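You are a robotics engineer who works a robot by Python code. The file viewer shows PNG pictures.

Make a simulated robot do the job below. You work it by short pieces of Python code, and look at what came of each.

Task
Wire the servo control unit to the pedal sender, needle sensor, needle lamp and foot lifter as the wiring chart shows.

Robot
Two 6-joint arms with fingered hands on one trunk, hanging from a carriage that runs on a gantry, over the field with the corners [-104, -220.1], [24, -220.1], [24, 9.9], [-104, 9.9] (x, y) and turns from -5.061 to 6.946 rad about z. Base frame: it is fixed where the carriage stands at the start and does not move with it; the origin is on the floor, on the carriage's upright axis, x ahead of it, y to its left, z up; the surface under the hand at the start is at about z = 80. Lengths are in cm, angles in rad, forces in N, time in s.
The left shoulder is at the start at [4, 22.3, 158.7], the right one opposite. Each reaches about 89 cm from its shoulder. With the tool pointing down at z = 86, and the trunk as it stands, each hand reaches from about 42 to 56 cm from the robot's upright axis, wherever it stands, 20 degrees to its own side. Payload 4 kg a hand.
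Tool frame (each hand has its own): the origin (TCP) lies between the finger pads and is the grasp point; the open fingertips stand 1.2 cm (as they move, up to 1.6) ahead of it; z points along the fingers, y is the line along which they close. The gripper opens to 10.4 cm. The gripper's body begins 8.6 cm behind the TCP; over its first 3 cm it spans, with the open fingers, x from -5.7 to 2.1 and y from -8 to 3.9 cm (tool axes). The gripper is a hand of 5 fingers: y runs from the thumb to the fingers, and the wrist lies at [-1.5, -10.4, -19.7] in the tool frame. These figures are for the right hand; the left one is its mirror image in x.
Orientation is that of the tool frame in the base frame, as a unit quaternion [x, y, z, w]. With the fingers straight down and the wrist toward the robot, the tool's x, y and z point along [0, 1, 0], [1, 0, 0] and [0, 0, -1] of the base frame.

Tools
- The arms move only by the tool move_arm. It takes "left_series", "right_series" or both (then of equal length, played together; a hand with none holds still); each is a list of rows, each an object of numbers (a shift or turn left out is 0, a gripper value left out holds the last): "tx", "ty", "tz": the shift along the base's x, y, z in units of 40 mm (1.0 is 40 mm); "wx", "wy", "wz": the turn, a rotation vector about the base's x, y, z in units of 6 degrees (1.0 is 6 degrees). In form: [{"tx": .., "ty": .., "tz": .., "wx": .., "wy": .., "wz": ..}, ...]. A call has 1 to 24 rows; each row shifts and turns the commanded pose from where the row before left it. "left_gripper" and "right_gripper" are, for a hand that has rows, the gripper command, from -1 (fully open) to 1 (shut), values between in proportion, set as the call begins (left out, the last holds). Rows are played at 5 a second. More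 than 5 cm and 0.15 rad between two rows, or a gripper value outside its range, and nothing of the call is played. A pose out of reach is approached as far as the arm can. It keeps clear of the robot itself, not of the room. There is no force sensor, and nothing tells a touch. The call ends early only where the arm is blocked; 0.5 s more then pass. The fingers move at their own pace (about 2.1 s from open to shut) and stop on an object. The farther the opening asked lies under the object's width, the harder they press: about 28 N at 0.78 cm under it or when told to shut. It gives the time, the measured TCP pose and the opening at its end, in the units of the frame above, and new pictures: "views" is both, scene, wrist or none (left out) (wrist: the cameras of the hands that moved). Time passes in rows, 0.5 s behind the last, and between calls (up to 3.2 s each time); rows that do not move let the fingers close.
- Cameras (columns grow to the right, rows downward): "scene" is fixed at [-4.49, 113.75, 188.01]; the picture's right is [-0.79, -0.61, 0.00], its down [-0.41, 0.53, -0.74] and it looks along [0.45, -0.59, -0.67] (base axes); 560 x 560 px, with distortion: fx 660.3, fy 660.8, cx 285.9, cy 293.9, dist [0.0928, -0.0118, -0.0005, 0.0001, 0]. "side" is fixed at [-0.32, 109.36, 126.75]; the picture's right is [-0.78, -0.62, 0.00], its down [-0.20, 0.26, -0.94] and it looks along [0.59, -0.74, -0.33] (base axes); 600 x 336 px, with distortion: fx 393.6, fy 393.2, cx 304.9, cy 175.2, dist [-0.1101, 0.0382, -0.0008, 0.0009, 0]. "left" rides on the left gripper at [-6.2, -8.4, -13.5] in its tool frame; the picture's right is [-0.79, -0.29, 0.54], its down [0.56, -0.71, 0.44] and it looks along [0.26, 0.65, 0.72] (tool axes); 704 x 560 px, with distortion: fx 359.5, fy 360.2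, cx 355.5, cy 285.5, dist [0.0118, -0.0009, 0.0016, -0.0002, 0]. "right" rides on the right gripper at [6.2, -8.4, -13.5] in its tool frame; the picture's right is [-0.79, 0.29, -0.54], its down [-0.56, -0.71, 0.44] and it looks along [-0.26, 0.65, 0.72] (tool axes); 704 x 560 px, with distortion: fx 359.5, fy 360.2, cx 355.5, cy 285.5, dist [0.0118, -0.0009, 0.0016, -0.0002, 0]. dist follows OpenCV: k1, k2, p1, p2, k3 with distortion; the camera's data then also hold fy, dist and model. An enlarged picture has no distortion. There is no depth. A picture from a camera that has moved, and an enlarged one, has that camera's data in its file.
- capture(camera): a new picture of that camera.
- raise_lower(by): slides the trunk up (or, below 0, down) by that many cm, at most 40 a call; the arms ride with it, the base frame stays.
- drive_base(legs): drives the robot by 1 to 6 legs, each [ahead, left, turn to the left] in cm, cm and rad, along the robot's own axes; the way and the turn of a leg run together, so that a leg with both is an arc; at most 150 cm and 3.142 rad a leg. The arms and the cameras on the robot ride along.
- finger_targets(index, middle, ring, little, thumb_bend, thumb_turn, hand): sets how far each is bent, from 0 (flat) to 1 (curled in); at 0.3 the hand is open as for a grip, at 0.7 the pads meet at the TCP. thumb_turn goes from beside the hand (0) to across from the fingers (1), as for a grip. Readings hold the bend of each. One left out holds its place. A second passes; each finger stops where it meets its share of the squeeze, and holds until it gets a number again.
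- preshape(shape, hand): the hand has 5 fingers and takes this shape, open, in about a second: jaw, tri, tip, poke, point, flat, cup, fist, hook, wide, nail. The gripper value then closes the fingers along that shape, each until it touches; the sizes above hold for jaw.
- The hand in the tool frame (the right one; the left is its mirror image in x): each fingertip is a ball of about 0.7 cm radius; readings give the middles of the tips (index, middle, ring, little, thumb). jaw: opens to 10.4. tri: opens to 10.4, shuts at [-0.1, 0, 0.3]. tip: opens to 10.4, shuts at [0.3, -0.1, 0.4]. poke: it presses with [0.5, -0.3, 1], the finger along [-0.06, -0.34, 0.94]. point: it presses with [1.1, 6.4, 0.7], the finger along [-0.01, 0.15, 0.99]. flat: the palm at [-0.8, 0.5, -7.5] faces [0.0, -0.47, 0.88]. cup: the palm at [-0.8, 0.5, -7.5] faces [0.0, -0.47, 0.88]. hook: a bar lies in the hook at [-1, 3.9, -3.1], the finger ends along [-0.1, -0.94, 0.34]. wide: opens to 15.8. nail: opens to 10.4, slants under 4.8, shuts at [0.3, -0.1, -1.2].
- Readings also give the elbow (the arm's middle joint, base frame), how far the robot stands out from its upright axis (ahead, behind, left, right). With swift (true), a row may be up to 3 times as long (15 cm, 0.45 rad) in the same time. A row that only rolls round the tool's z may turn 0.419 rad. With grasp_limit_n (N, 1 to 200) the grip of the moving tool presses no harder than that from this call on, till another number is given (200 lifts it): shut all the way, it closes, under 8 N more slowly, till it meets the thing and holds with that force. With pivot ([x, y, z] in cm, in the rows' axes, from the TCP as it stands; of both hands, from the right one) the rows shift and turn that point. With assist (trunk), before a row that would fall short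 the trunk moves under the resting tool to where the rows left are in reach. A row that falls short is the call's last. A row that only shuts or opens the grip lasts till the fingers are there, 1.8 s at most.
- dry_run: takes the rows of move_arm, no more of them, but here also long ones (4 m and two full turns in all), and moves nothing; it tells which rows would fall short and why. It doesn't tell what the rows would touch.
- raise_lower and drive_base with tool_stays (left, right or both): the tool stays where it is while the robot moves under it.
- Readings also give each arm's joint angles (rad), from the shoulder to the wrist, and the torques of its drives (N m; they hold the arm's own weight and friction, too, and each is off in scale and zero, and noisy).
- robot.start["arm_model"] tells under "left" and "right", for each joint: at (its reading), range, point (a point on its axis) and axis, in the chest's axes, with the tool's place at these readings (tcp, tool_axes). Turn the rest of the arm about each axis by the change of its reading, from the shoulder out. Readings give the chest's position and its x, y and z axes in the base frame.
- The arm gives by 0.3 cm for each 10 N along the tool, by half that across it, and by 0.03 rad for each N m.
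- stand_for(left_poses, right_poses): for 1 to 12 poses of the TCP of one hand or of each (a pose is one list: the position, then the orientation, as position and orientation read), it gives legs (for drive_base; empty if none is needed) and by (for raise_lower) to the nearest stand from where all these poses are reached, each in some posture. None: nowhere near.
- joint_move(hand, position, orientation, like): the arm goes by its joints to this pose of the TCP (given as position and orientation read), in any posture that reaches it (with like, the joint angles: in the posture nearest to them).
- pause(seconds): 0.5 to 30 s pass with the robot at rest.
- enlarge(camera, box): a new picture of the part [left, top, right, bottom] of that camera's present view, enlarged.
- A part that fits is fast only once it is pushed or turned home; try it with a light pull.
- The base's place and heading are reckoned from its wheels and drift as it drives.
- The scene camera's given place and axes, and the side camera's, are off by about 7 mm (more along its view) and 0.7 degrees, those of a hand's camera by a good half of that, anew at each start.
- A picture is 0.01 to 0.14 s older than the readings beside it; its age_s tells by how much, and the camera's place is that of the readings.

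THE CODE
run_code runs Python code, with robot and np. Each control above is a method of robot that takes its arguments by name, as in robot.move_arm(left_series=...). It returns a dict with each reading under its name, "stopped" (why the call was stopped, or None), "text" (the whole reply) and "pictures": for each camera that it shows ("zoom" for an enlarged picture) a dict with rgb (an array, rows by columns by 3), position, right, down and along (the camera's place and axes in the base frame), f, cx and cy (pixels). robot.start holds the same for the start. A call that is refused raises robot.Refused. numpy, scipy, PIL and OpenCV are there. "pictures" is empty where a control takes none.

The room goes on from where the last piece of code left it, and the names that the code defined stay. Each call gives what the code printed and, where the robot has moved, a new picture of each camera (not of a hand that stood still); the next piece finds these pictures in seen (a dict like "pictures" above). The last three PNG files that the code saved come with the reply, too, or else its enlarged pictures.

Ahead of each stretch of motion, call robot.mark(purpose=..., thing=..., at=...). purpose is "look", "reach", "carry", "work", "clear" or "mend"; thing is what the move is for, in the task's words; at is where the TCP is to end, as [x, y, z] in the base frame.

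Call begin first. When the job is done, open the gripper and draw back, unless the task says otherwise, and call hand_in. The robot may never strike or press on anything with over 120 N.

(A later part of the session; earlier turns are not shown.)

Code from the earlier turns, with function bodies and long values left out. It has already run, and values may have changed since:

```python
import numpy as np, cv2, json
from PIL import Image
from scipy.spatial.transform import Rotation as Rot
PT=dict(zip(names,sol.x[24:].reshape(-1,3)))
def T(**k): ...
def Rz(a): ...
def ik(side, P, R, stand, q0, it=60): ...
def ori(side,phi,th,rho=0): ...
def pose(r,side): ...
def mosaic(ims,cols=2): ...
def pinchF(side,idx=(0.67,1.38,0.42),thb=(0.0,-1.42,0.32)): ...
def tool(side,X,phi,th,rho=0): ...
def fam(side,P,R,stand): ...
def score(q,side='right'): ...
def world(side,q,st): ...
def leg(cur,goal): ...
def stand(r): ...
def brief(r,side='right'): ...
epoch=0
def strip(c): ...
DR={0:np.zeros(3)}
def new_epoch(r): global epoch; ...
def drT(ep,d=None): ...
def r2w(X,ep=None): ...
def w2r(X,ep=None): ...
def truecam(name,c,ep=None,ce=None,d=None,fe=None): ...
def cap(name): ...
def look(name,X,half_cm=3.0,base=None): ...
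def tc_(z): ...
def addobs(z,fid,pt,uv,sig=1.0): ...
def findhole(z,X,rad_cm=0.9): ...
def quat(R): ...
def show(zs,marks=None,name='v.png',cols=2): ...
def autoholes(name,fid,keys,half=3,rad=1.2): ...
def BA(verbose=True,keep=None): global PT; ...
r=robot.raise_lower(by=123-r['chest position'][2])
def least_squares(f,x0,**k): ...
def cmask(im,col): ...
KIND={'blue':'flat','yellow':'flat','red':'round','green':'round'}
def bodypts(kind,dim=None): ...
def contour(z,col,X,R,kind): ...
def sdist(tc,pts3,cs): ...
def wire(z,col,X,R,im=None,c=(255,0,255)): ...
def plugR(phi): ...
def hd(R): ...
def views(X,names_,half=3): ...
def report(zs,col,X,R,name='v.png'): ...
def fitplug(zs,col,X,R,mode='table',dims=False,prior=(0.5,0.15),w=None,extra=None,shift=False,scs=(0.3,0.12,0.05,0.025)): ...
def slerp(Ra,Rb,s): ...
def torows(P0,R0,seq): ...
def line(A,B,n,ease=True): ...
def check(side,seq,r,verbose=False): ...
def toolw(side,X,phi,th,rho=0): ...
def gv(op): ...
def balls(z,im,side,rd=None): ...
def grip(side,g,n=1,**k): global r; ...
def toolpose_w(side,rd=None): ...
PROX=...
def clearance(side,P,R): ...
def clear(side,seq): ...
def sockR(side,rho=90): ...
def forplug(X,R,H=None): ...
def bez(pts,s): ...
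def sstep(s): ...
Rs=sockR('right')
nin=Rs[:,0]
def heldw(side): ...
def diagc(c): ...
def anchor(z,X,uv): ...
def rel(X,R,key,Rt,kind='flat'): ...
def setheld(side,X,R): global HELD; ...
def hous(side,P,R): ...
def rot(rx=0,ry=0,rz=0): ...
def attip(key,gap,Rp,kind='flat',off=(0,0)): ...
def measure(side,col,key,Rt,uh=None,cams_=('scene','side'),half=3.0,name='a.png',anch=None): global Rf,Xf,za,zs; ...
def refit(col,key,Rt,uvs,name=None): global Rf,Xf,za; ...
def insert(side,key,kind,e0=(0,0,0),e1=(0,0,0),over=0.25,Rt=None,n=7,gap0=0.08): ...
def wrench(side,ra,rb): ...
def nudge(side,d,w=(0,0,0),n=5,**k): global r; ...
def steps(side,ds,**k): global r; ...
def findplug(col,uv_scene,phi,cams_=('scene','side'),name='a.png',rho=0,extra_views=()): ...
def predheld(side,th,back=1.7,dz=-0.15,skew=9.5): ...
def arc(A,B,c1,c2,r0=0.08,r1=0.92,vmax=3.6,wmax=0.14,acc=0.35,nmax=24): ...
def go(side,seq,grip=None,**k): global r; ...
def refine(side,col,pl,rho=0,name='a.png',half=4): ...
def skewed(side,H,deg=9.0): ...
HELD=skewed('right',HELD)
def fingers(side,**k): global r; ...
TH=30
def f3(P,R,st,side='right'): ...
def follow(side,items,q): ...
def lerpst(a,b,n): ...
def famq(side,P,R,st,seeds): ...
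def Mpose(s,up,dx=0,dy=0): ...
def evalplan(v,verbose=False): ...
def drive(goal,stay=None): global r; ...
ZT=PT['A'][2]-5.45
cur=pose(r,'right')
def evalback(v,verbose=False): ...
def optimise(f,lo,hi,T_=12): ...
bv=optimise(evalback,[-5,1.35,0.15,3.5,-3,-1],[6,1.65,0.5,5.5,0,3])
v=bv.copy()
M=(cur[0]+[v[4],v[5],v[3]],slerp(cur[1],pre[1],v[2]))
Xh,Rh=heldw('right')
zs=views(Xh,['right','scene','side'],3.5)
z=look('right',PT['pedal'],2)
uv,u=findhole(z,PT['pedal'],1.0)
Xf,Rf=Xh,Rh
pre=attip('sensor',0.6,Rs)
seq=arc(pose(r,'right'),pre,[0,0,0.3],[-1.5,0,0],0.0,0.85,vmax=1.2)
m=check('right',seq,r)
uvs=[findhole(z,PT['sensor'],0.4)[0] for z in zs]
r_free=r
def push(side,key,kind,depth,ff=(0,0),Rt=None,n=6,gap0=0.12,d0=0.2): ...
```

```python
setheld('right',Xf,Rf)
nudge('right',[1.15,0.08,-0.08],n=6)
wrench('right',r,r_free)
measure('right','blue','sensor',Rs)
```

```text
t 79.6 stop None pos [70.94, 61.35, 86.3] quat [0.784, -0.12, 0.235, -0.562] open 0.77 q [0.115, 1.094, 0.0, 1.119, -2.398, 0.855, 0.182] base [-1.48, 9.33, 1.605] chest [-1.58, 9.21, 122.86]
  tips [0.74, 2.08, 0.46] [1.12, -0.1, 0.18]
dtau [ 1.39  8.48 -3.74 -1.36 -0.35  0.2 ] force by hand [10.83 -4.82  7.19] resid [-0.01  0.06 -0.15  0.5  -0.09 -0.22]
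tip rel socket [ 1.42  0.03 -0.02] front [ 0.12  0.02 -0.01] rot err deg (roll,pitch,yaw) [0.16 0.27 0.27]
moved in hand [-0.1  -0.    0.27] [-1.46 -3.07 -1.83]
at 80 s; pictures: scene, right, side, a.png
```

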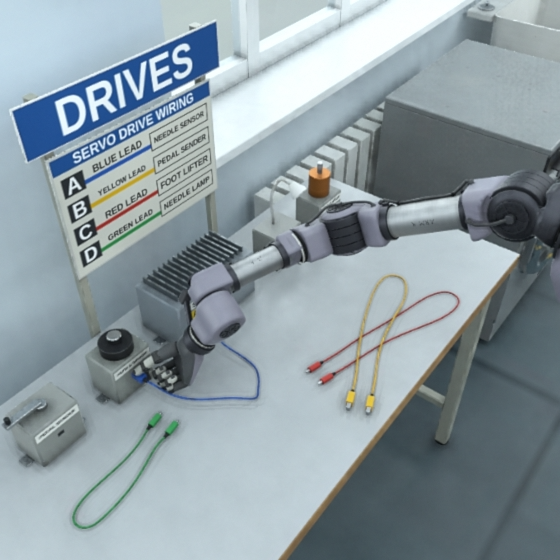

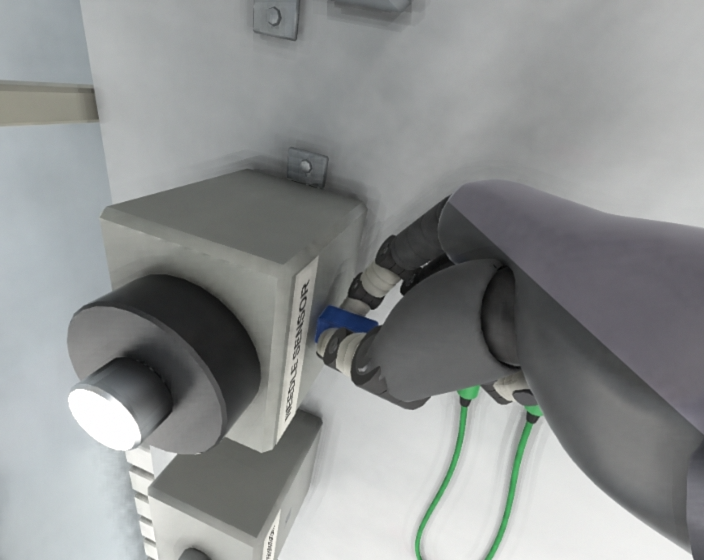

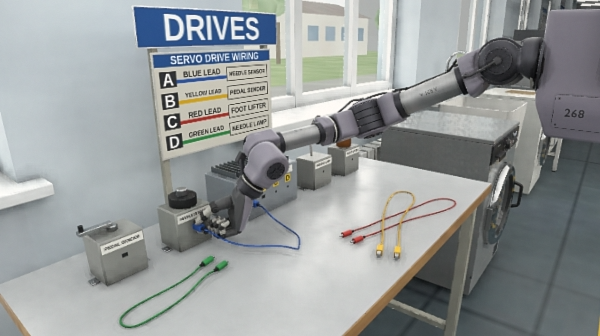

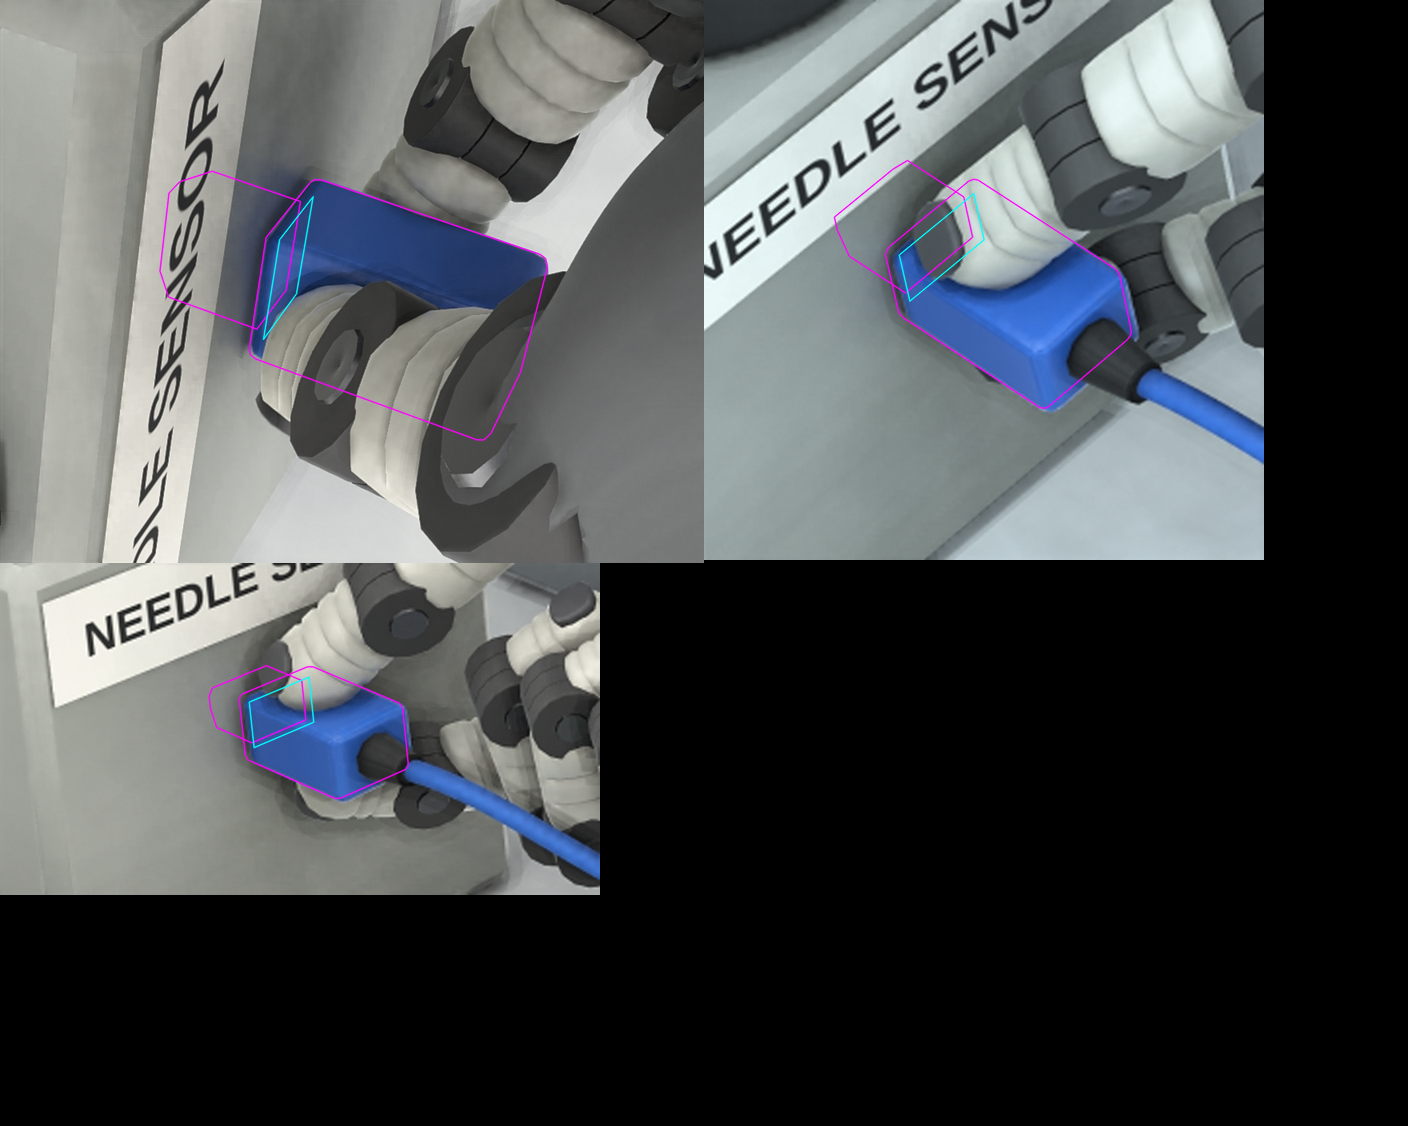

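```python
def depthcheck(col,key,Rt=None,names_=('scene','side'),name=None):
    Rt=Rs if Rt is None else Rt; zz=views(PT[key]-nin*1.4,list(names_),2.6)
    X,R=fitplug(zz,col,PT[key]-nin*0.05,Rt,mode='free',w=[1]*len(zz),prior=(0.5,0.02),extra=lambda X,R:np.r_[(X[1]-PT[key][1]-0.03)/0.04,(X[2]-PT[key][2])/0.04],scs=(0.2,0.1,0.05,0.025))
    print(col,key,'front rel socket (fixed cameras)',X-PT[key])
    if name: Image.fromarray(mosaic([wire(z,col,X,R) for z in zz],2)).save(name)
    return zz
depthcheck('blue','sensor'); setheld('right',Xf,Rf)
robot.mark(purpose='work',thing='press the blue plug home in the needle sensor and try it with a light pull',at=[70.7,61.35,86.3])
steps('right',[([0.25,0,0],1),([0,0,0],1),([-1.35,0,-0.2],5)])
wrench('right',r,r_free)
zz=depthcheck('blue','sensor',name='a.png')
```

```text
blue sensor front rel socket (fixed cameras) [-0.02  0.03 -0.  ]
t 81.4 stop None pos [70.71, 61.45, 86.37] quat [0.783, -0.118, 0.241, -0.562] open 0.79 q [0.106, 1.089, 0.0, 1.145, -2.428, 0.864, 0.211] base [-1.46, 9.34, 1.605] chest [-1.24, 9.28, 123.04]
  tips [0.74, 2.08, 0.46] [1.16, -0.03, 0.11]
dtau [ 1.01  0.85  1.54  0.31 -0.09 -0.06] force by hand [-4.07 -3.29  4.71] resid [ 0.01 -0.    0.01 -0.04  0.02 -0.04]
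blue sensor front rel socket (fixed cameras) [-0.02  0.02  0.01]
at 81 s; pictures: scene, left, side, a.png
```

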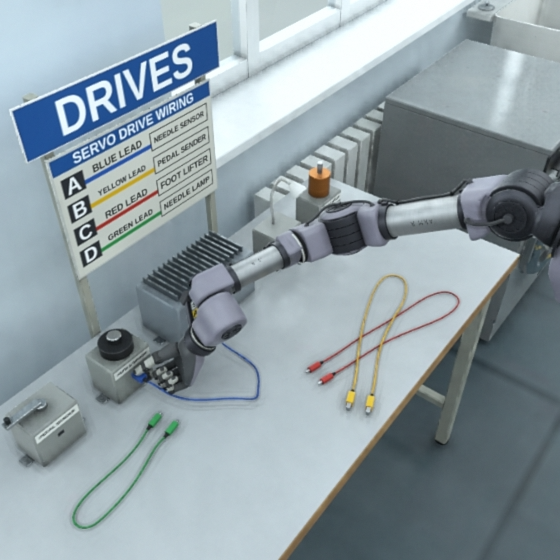

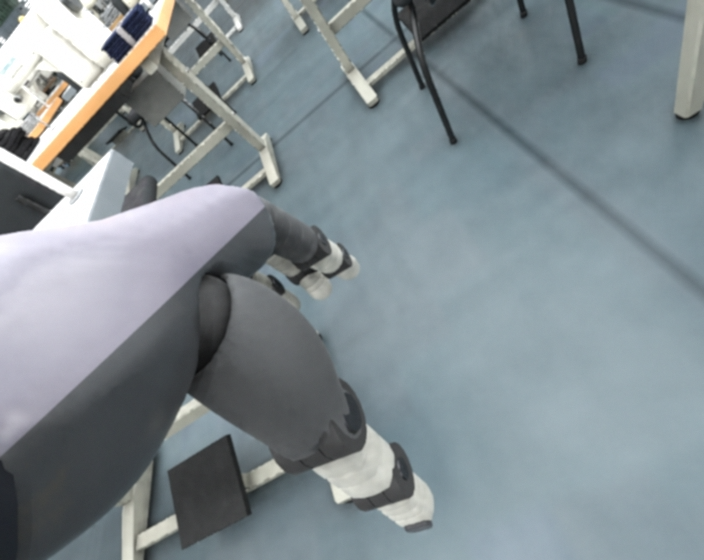

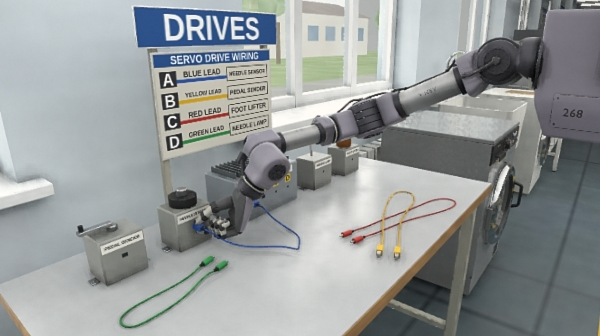

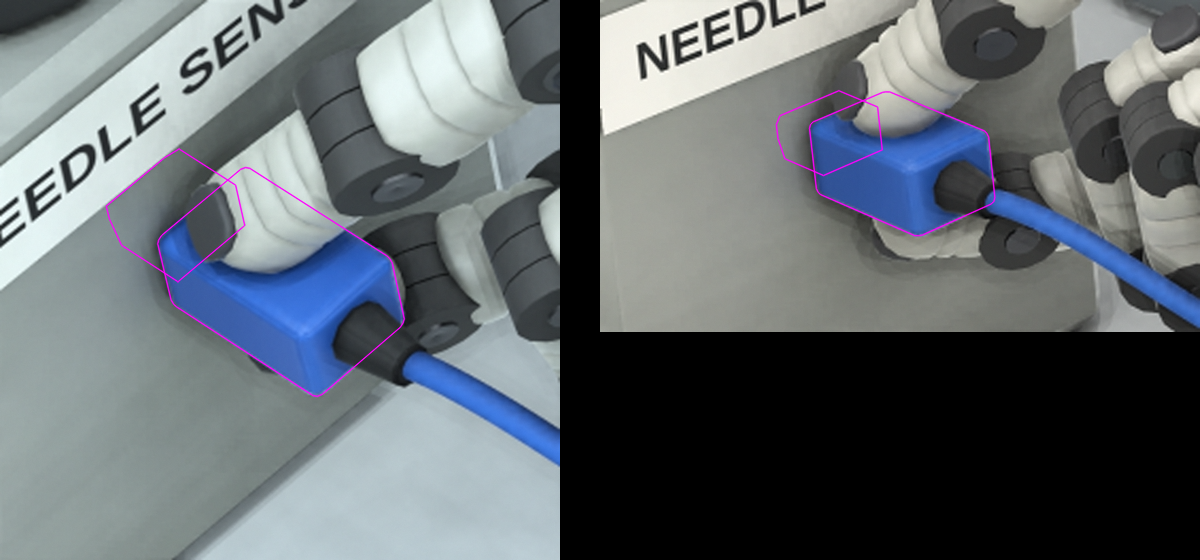

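```python
y2=findplug('yellow',(370,402),112,name='b.png'); y1=findplug('yellow',(351,398),112)
G=y1[0]-1.6*y1[1][:,0]; G[2]=ZT+1.1; Ty=toolw('right',G,hd(y1[1]),TH); Tyu=(Ty[0]+[0,0,5],Ty[1])
TB=toolw('right',PT['B']-nin*0.8,0,30,88); TB0=toolw('right',PT['B']-nin*5,0,30,88)
hs=[0.5,0.7,0.85,1.0,1.15,1.3,1.45,1.6]
for cz in (123,115):
  for xb in (-22,-15,-8,-1):
    print(cz,xb,'pick',[float(round(min(score(f3(*T_,(xb,9.2,h,cz))) for T_ in (Ty,Tyu)),2)) for h in hs],'B',[float(round(min(score(f3(*T_,(xb,9.2,h,cz))) for T_ in (TB,TB0)),2)) for h in hs])
```

```text
yellow [32.28 36.52 80.73] 111.4
yellow [35.98 38.   80.73] 111.5
123 -22 pick [0.02, 0.19, 0.28, 0.34, 0.32, -1.0, -1.0, -1.0] B [-1.0, -1.0, -1.0, -1.0, -1.0, -1.0, -1.0, -1.0]
123 -15 pick [-1.0, 0.07, 0.13, 0.16, 0.12, -1.0, -1.0, -1.0] B [-1.0, -1.0, -1.0, 0.08, 0.29, 0.21, -1.0, -1.0]
123 -8 pick [-1.0, -1.0, -1.0, -1.0, -1.0, -1.0, -1.0, -1.0] B [-1.0, 0.2, 0.46, 0.53, 0.39, 0.1, -1.0, -1.0]
123 -1 pick [-1.0, -1.0, -1.0, -1.0, -1.0, -1.0, -1.0, -1.0] B [0.21, 0.29, 0.37, 0.44, 0.4, 0.07, -1.0, -1.0]
115 -22 pick [0.04, 0.18, 0.29, 0.4, 0.42, -1.0, -1.0, -1.0] B [-1.0, -1.0, -1.0, -1.0, -0.25, 0.06, -1.0, -1.0]
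115 -15 pick [-1.0, 0.07, 0.17, 0.25, 0.24, -1.0, -1.0, -1.0] B [-1.0, -1.0, 0.16, 0.4, 0.53, 0.05, -1.0, -1.0]
115 -8 pick [-1.0, -1.0, 0.01, 0.08, 0.1, -1.0, -1.0, -1.0] B [0.05, 0.36, 0.47, 0.61, 0.49, -1.0, -1.0, -1.0]
115 -1 pick [-1.0, -1.0, -1.0, -1.0, -1.0, -1.0, -1.0, -1.0] B [0.14, 0.25, 0.36, 0.47, 0.49, -1.0, -1.0, -1.0]
at 81 s; pictures: b.png, a.png
```

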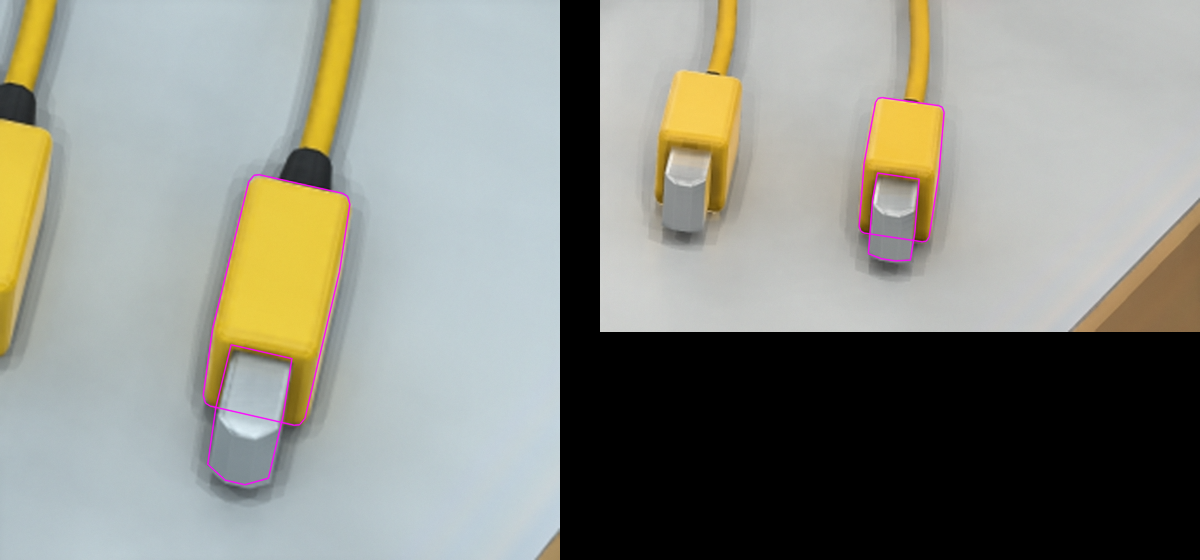

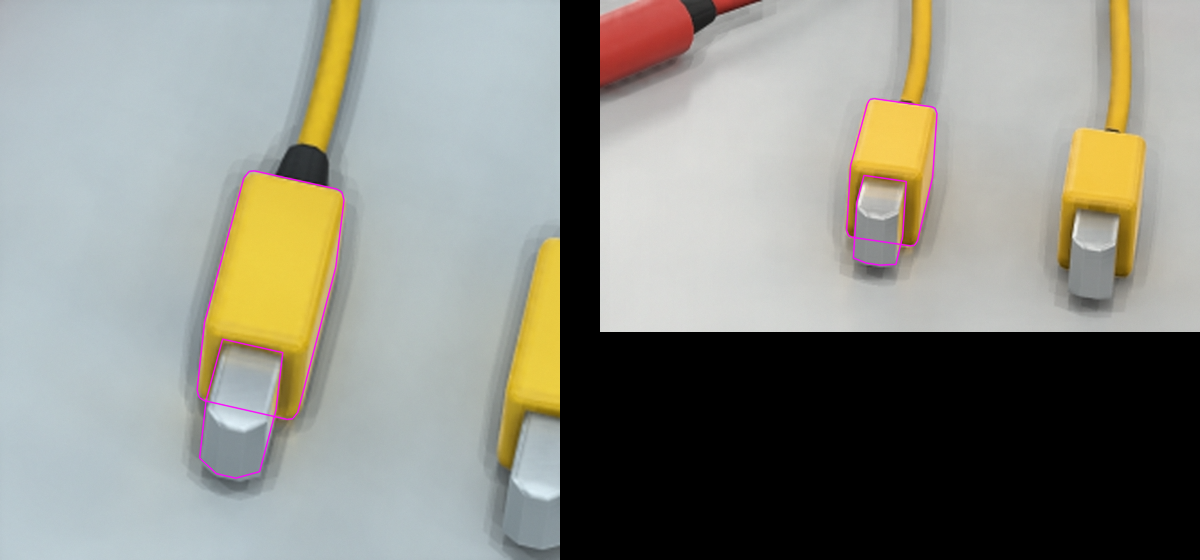

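```python
PF={s:pinchF(s,(0.74,2.08,0.44),(0.90,-0.15,0.17)) for s in ('left','right')}
PF['left']=(PF['right'][0]*[-1,1,1],np.diag([-1,1,1])@PF['right'][1]@np.diag([-1,1,1]))
PROX[0]=[0.74,2.2,0.5,0.8]; PROX[1]=[0.9,-0.4,0.3,0.9]; PROX[7]=[1,3.5,-3.2,.9]
def graspT(side,pl,col,back=1.6,h=None):
    G=pl[0]-back*pl[1][:,0]; G[2]=ZT+(h or (1.15 if KIND[col]=='flat' else 1.0)); return toolw(side,G,hd(pl[1]),TH)
def move_with(T_,a,b):   # pose that rides from stand a to stand b
    A=Rz(b[2]-a[2]); return A@(T_[0]-[a[0],a[1],a[3]])+[b[0],b[1],b[3]],A@T_[1]
S2=(-16,9.0,1.08,115); Ty=graspT('right',y1,'yellow'); Tyu=(Ty[0]+[0,0,4.5],Ty[1])
print(np.round(clearance('right',*Ty),2),f3(*Ty,S2),f3(*Tyu,S2))
Hp=(PF['right'][0]+(ori('right',0,TH)@PF['right'][1].T).T@np.array([1.6,0,-0.25]),(ori('right',0,TH)@PF['right'][1].T).T)
TB=forplug(PT['B']+nin*0.8,Rs,Hp); TB0=forplug(PT['B']-nin*2.2,Rs,Hp); print(hous('right',*TB),np.round(clearance('right',*TB0),2))
sq=arc(Ty,TB0,[0,0,12.],[-9,0,4.],0.05,0.9)+[TB]
o=follow('right',[(x,S2) for x in sq],f3(*Ty,S2)); print([round(float(a),2) for a,b in o],o[-1][1])
cur=pose(r,'right'); out=(cur[0]+np.array([-1.3,-3.0,0.0]),cur[1]); W=move_with(Tyu,S2,stand(r)); print(W[0])
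seq=line(cur,out,4)+arc(out,W,[-4,-2,7.],[8,0,2.],0.15,0.95,nmax=20); check('right',seq,r); clear('right',seq)
```

```text
[ 0.1  1.  31.5  4. ] [-0.14  0.95  0.    2.14 -2.77  1.03 -1.72] [-0.08  1.07  0.    2.2  -2.68  1.12 -1.66]
(np.float64(3.67), array([69.38, 23.17, 95.82])) [1.93 2.   2.86 1.  ]
[0.11, 0.15, 0.21, 0.27, 0.31, 0.35, 0.38, 0.42, 0.45, 0.48, 0.52, 0.55, 0.58, 0.6, 0.63, 0.66, 0.68, 0.71, 0.73, 0.76, 0.77, 0.78, 0.79, 0.74] [ 0.63  0.84  0.    0.77 -2.06  0.89 -0.73]
[30.68 58.17 93.33]
check: margin -3.15 max dq 0.39 lowest elbow/wrist 100.8 end q [-0.08  1.07  0.    2.2  -2.68  1.11 -1.66]
table 2.38 part 4 row 0 | boxes 0.64 part 0 row 0 | end [12.64  1.   34.97 10.  ]
at 81 s; pictures: none, as the robot has not moved
```

```python
def jpath(side,A,B,st,qa,qb=None,lift=(0,0,0),nmax=24,vmax=4.0,wmax=0.14):
    qa,_=ik(side,*A,st,qa); qb,e=ik(side,*B,st,qa if qb is None else qb); assert e<0.2
    ss=np.linspace(0,1,101); Ts=[world(side,qa+(qb-qa)*s,st)[:2] for s in ss]
    Ts=[(P+np.array(lift)*np.sin(np.pi*s**0.7),R) for (P,R),s in zip(Ts,ss)]
    dl=np.array([np.linalg.norm(b[0]-a[0]) for a,b in zip(Ts,Ts[1:])]); da=np.array([np.linalg.norm(Rot.from_matrix(b[1]@a[1].T).as_rotvec()) for a,b in zip(Ts,Ts[1:])])
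    L=np.r_[0,np.cumsum(dl)]; v=np.minimum(vmax,0.8+np.sqrt(0.9*np.minimum(L,L[-1]-L)))[1:]
    tt=np.r_[0,np.cumsum(np.maximum(dl/v,da/wmax))]; n=min(nmax,int(np.ceil(tt[-1]))); si=np.interp(np.arange(1,n+1)/n*tt[-1],tt,ss)
    o=[(world(side,qa+(qb-qa)*s,st)[0]+np.array(lift)*np.sin(np.pi*s**0.7),world(side,qa+(qb-qa)*s,st)[1]) for s in si]; o[-1]=B; return o
for S2 in [(-18.5,9.0,1.08,115),(-18.5,9.0,1.1,112),(-20,9.0,1.12,112)]:
    print(S2,[round(score(f3(*T_,S2)),2) for T_ in (Ty,Tyu,TB0,TB)],f3(*TB,S2))
S2=(-19,9.0,1.1,113)
W=move_with(Tyu,S2,stand(r)); qW=f3(*Tyu,S2)
seq=line(cur,out,4)+jpath('right',out,W,stand(r),np.array(r['right_joint angles']),qW,lift=(0,0,1.5),nmax=20); check('right',seq,r); clear('right',seq)
print([s[0].round(1).tolist() for s in seq])
```

```text
(-18.5, 9.0, 1.08, 115) [np.float64(0.15), np.float64(0.24), np.float64(0.46), np.float64(0.21)] [ 0.77  0.81  0.    0.56 -2.05  0.87 -0.89]
(-18.5, 9.0, 1.1, 112) [np.float64(0.2), np.float64(0.3), np.float64(0.53), np.float64(0.31)] [ 0.74  0.87  0.    0.66 -2.06  0.93 -0.8 ]
(-20, 9.0, 1.12, 112) [np.float64(0.21), np.float64(0.31), np.float64(0.45), np.float64(0.19)] [ 0.8   0.88  0.    0.54 -2.03  0.92 -0.89]
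check: margin 0.29 max dq 0.11 lowest elbow/wrist 100.8 end q [-0.09  1.26  0.    2.15 -2.58  1.01 -1.55]
table 2.38 part 4 row 0 | boxes 0.64 part 0 row 0 | end [14.64  1.   31.77 10.  ]
[[70.5, 60.9, 86.4], [70.1, 60.0, 86.4], [69.7, 59.0, 86.4], [69.4, 58.4, 86.4], [68.1, 59.2, 87.3], [66.2, 60.2, 88.3], [64.2, 61.2, 89.2], [62.1, 62.0, 90.0], [60.0, 62.6, 90.7], [57.9, 63.1, 91.4], [55.8, 63.5, 92.0], [53.7, 63.7, 92.5], [51.6, 63.8, 92.9], [49.5, 63.8, 93.3], [47.5, 63.6, 93.7], [45.5, 63.3, 94.0], [43.6, 62.9, 94.2], [41.8, 62.4, 94.5], [40.0, 61.8, 94.7], [38.4, 61.1, 94.9], [36.8, 60.4, 95.0], [35.3, 59.6, 95.2], [34.3, 59.0, 95.3]]
at 81 s; pictures: none, as the robot has not moved
```

```python
S2=(-18.5,9.0,1.1,112.5); W=move_with(Tyu,S2,stand(r)); qW=f3(*Tyu,S2)
robot.mark(purpose='clear',thing='blue plug in the needle sensor',at=[float(a) for a in out[0]])
fingers('right',index=0.55,thumb_bend=0.65,thumb_turn=0.96)
cur=pose(r,'right'); out=(cur[0]+np.array([-1.2,-3.0,0.0]),cur[1])
seq=line(cur,out,4)+jpath('right',out,W,stand(r),np.array(r['right_joint angles']),qW,lift=(0,-4,2.0),nmax=20); m=check('right',seq,r); clear('right',seq)
if m>0.1 and r['right_opening']>1.8:
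    go('right',seq)
    robot.mark(purpose='reach',thing='first plug of the yellow lead',at=[float(a) for a in Ty[0]])
    drive(S2[:3])
    r=robot.raise_lower(by=S2[3]-r['chest position'][2]); brief(r); print(Tyu[0])
```

```text
t 82.5 None open 2.77 bend [0.55, 0.93, 0.95, 0.96, 0.64, 0.98] tips [0.74, 2.66, 0.33] [0.52, -1.62, 0.36]
check: margin -4.75 max dq 0.17 lowest elbow/wrist 100.9 end q [-0.77  2.55  0.    2.27 -2.86  0.89  0.14]
table 2.51 part 4 row 0 | boxes 0.7 part 0 row 0 | end [15.14  1.   32.3  10.  ]
at 83 s; pictures: scene, right, side
```

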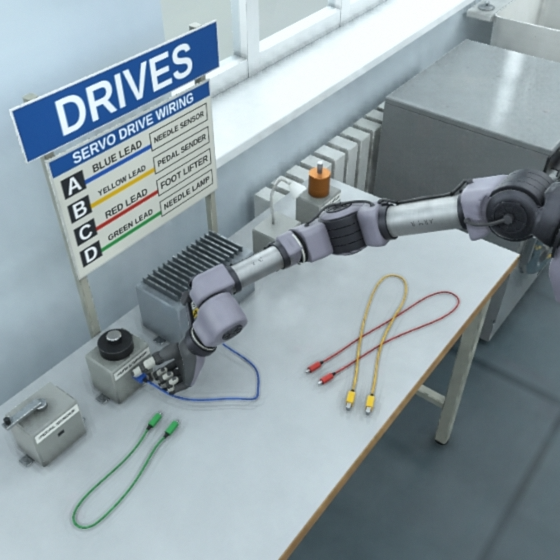

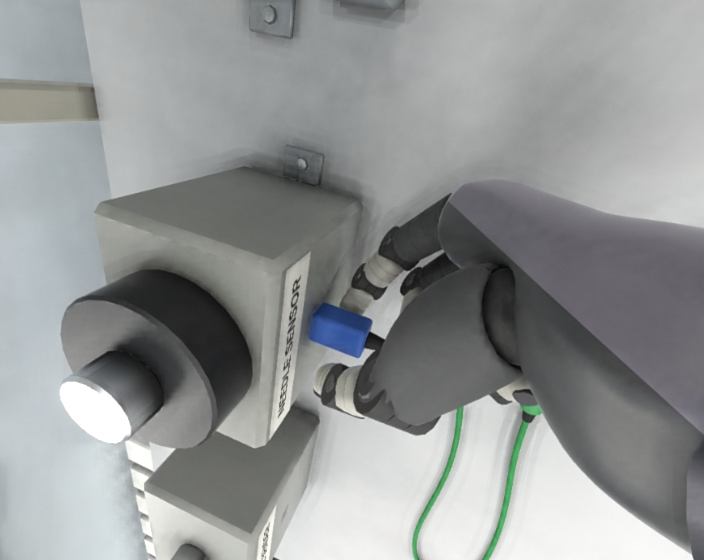

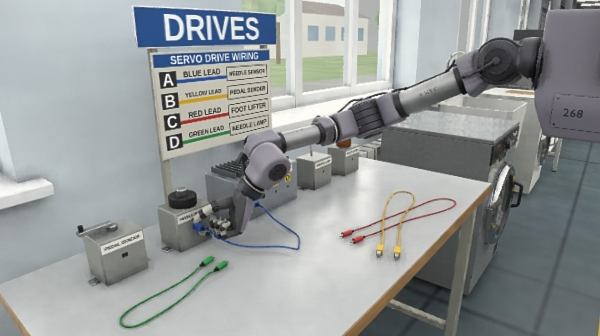

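```python
seq=line(cur,out,4)+jpath('right',out,W,stand(r),np.array(r['right_joint angles']),qW,lift=(0,0,1.5),nmax=20); m=check('right',seq,r); clear('right',seq)
if m>0.1:
    go('right',seq)
    robot.mark(purpose='reach',thing='first plug of the yellow lead',at=[float(a) for a in Ty[0]])
    drive(S2[:3])
    r=robot.raise_lower(by=S2[3]-r['chest position'][2]); brief(r); print(Tyu[0])
```

```text
check: margin 0.29 max dq 0.1 lowest elbow/wrist 100.9 end q [-0.09  1.27  0.    2.17 -2.57  1.03 -1.54]
table 2.51 part 4 row 0 | boxes 0.7 part 0 row 0 | end [15.14  1.   32.3  10.  ]
t 87.8 stop None pos [33.6, 58.46, 95.94] quat [0.307, 0.914, 0.153, -0.218] open 2.75 q [-0.093, 1.279, 0.0, 2.182, -2.585, 1.033, -1.52] base [-1.47, 9.34, 1.605] chest [-1.28, 9.28, 123.04]
  err [-0.24 -0.28  0.11] [ 0.34 -0.17 -0.  ] tips [0.74, 2.66, 0.33] [0.52, -1.62, 0.36]
t 89.9 stop None pos [36.35, 35.14, 95.76] quat [0.526, 0.807, 0.202, -0.174] open 2.75 q [-0.094, 1.283, 0.0, 2.178, -2.583, 1.03, -1.517] base [-17.94, 8.82, 1.096] chest [-18.26, 8.96, 122.87]
t 91.7 stop None pos [36.22, 35.04, 85.62] quat [0.526, 0.808, 0.203, -0.173] open 2.75 q [-0.093, 1.286, 0.0, 2.18, -2.581, 1.03, -1.515] base [-17.97, 8.82, 1.096] chest [-18.17, 8.98, 112.6]
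[36.13 35.31 85.29]
at 92 s; pictures: scene, right, left, side
```

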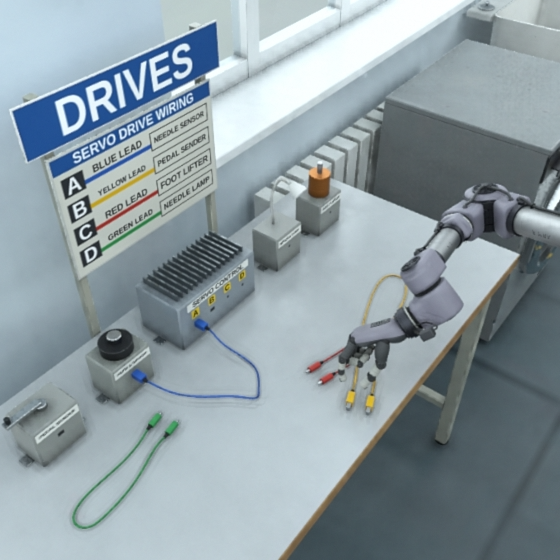

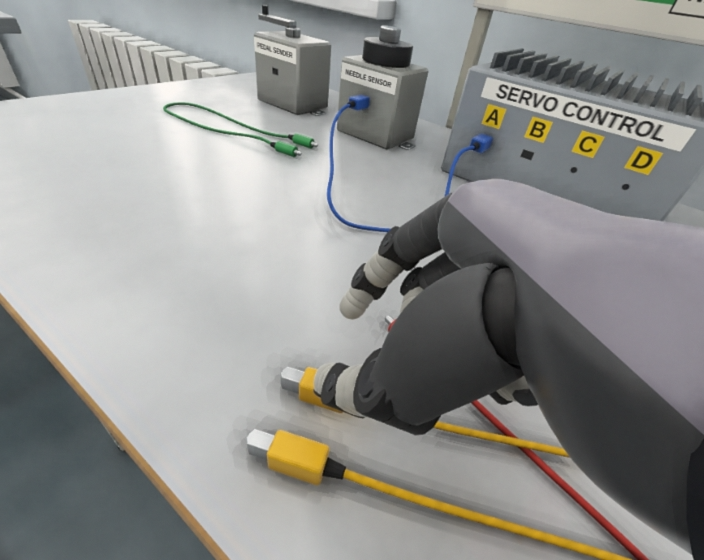

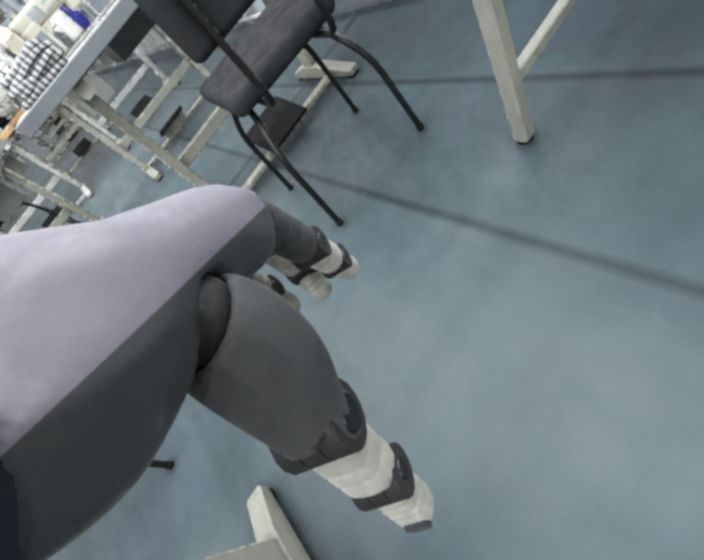

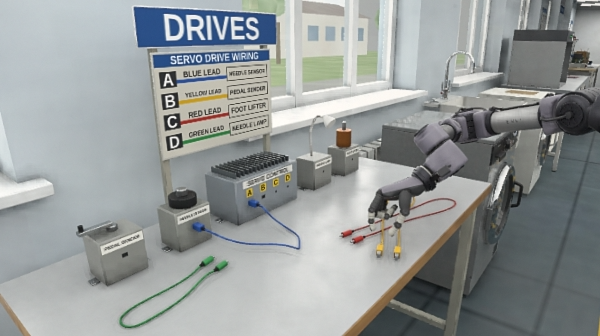

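```python
_=autoholes('right','r9',['B','C','D','pedal'],2.5,1.2); BA()
ZT=PT['A'][2]-5.45
y2=refine('right','yellow',y2,name='b.png')
y1=refine('right','yellow',y1)
```

```text
B [341.57 284.08] [347.49 279.95]
C [342.87 285.79] [349.2  281.28]
D [347.35 291.1 ] [353.38 284.68]
pedal [345.92 278.22] [350.66 281.66]
rms 0.36 worst [('right0', '@ri', [0.4, -1.3]), ('side0', 'sc_lampL', [-0.4, -1.1]), ('r2', 'g2tip', [-0.2, 1.0]), ('scene0', 'sc_lampL', [-0.1, 1.0])]
scene [-0.15  0.44 -0.17] [ 0.18 -0.53  0.9 ]
side [ 0.24 -0.18  0.22] [-0.43  0.34 -0.45]
left [ 0.2   0.05 -0.02] [-0.08 -0.04 -0.21]
right [-0.46  0.17  0.34] [-0.07  0.02 -0.22]
drift 5 [ 0.01 -0.03] 0.02
{'pedal': [72.84, 79.08, 85.38], 'sensor': [72.93, 61.06, 85.37], 'A': [73.01, 42.84, 85.37], 'B': [73.03, 37.63, 85.37], 'C': [73.03, 32.42, 85.37], 'D': [73.06, 27.21, 85.36], 'lamp': [73.12, 8.99, 85.37], 'lifter': [73.2, -9.04, 85.37], 'sc_ctlL': [79.53, 48.56, 80.25]}
yellow [32.29 36.41 80.64] 111.9 shift [ 0.01 -0.11 -0.09]
yellow [36.01 37.9  80.63] 111.4 shift [ 0.02 -0.1  -0.11]
at 92 s; pictures: b.png, a.png
```

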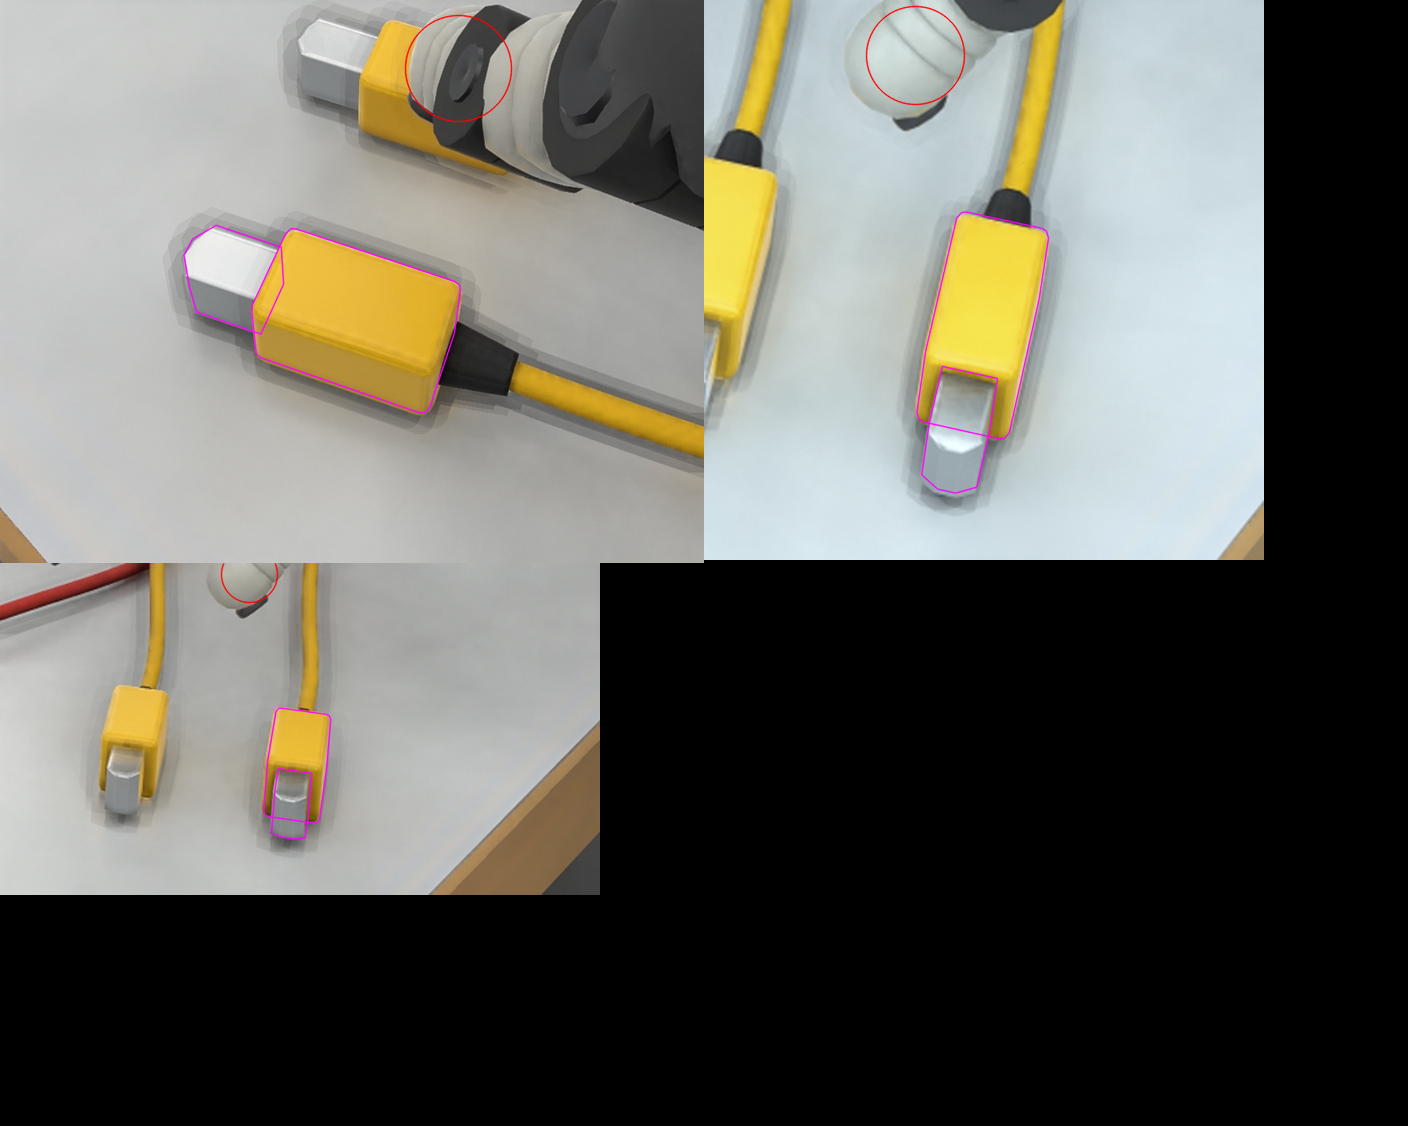

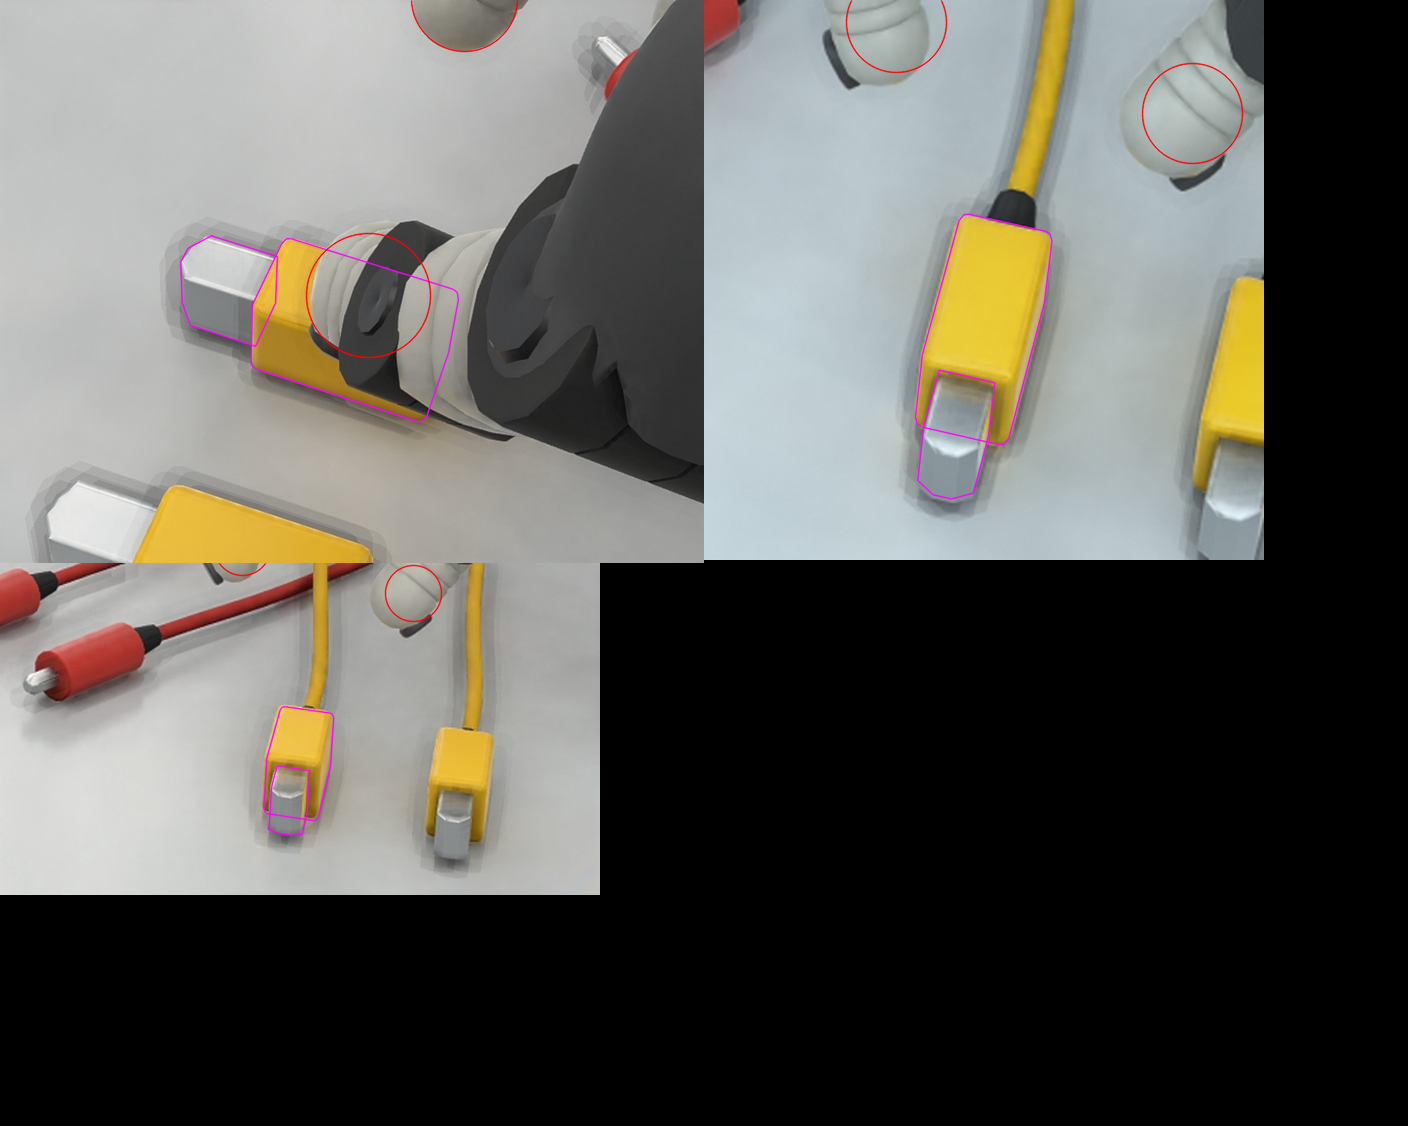

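```python
def setPF(idx,thb):
    PF['right']=pinchF('right',idx,thb); m=np.diag([-1,1,1]); PF['left']=(m@PF['right'][0],m@PF['right'][1]@m)
setPF((0.72,1.65,0.42),(0.85,-0.6,0.24)); PROX[0]=[0.72,1.7,0.5,0.8]; PROX[1]=[0.85,-0.7,0.35,0.9]; PROX[7]=[1,3.2,-3.2,.9]
def graspT(side,pl,col,back=1.6,dz=None):
    G=pl[0]-back*pl[1][:,0]; G[2]=pl[0][2]+(dz or (0.33 if KIND[col]=='flat' else 0.3)); return toolw(side,G,hd(pl[1]),TH)
Ty=graspT('right',y1,'yellow'); seq=arc(pose(r,'right'),Ty,[0,0,-0.5],[0,0,3.],0.0,0.5,vmax=1.2); check('right',seq,r)
go('right',seq)
y1=refine('right','yellow',y1,half=3.5)
```

```text
check: margin 0.25 max dq 0.06 lowest elbow/wrist 96.1 end q [-0.11  1.11  0.    2.09 -2.61  0.99 -1.67]
t 93.2 stop None pos [36.39, 35.53, 81.07] quat [0.528, 0.807, 0.183, -0.189] open 2.58 q [-0.113, 1.126, 0.0, 2.086, -2.599, 0.984, -1.662] base [-17.97, 8.81, 1.096] chest [-18.07, 8.93, 112.56]
  err [-0.04  0.07  0.27] [0.17 0.18 0.16] tips [0.74, 2.66, 0.33] [0.69, -1.38, 0.34]
yellow [36.   37.95 80.79] 111.8 shift [-0.    0.04  0.17]
at 93 s; pictures: scene, right, side, a.png
```

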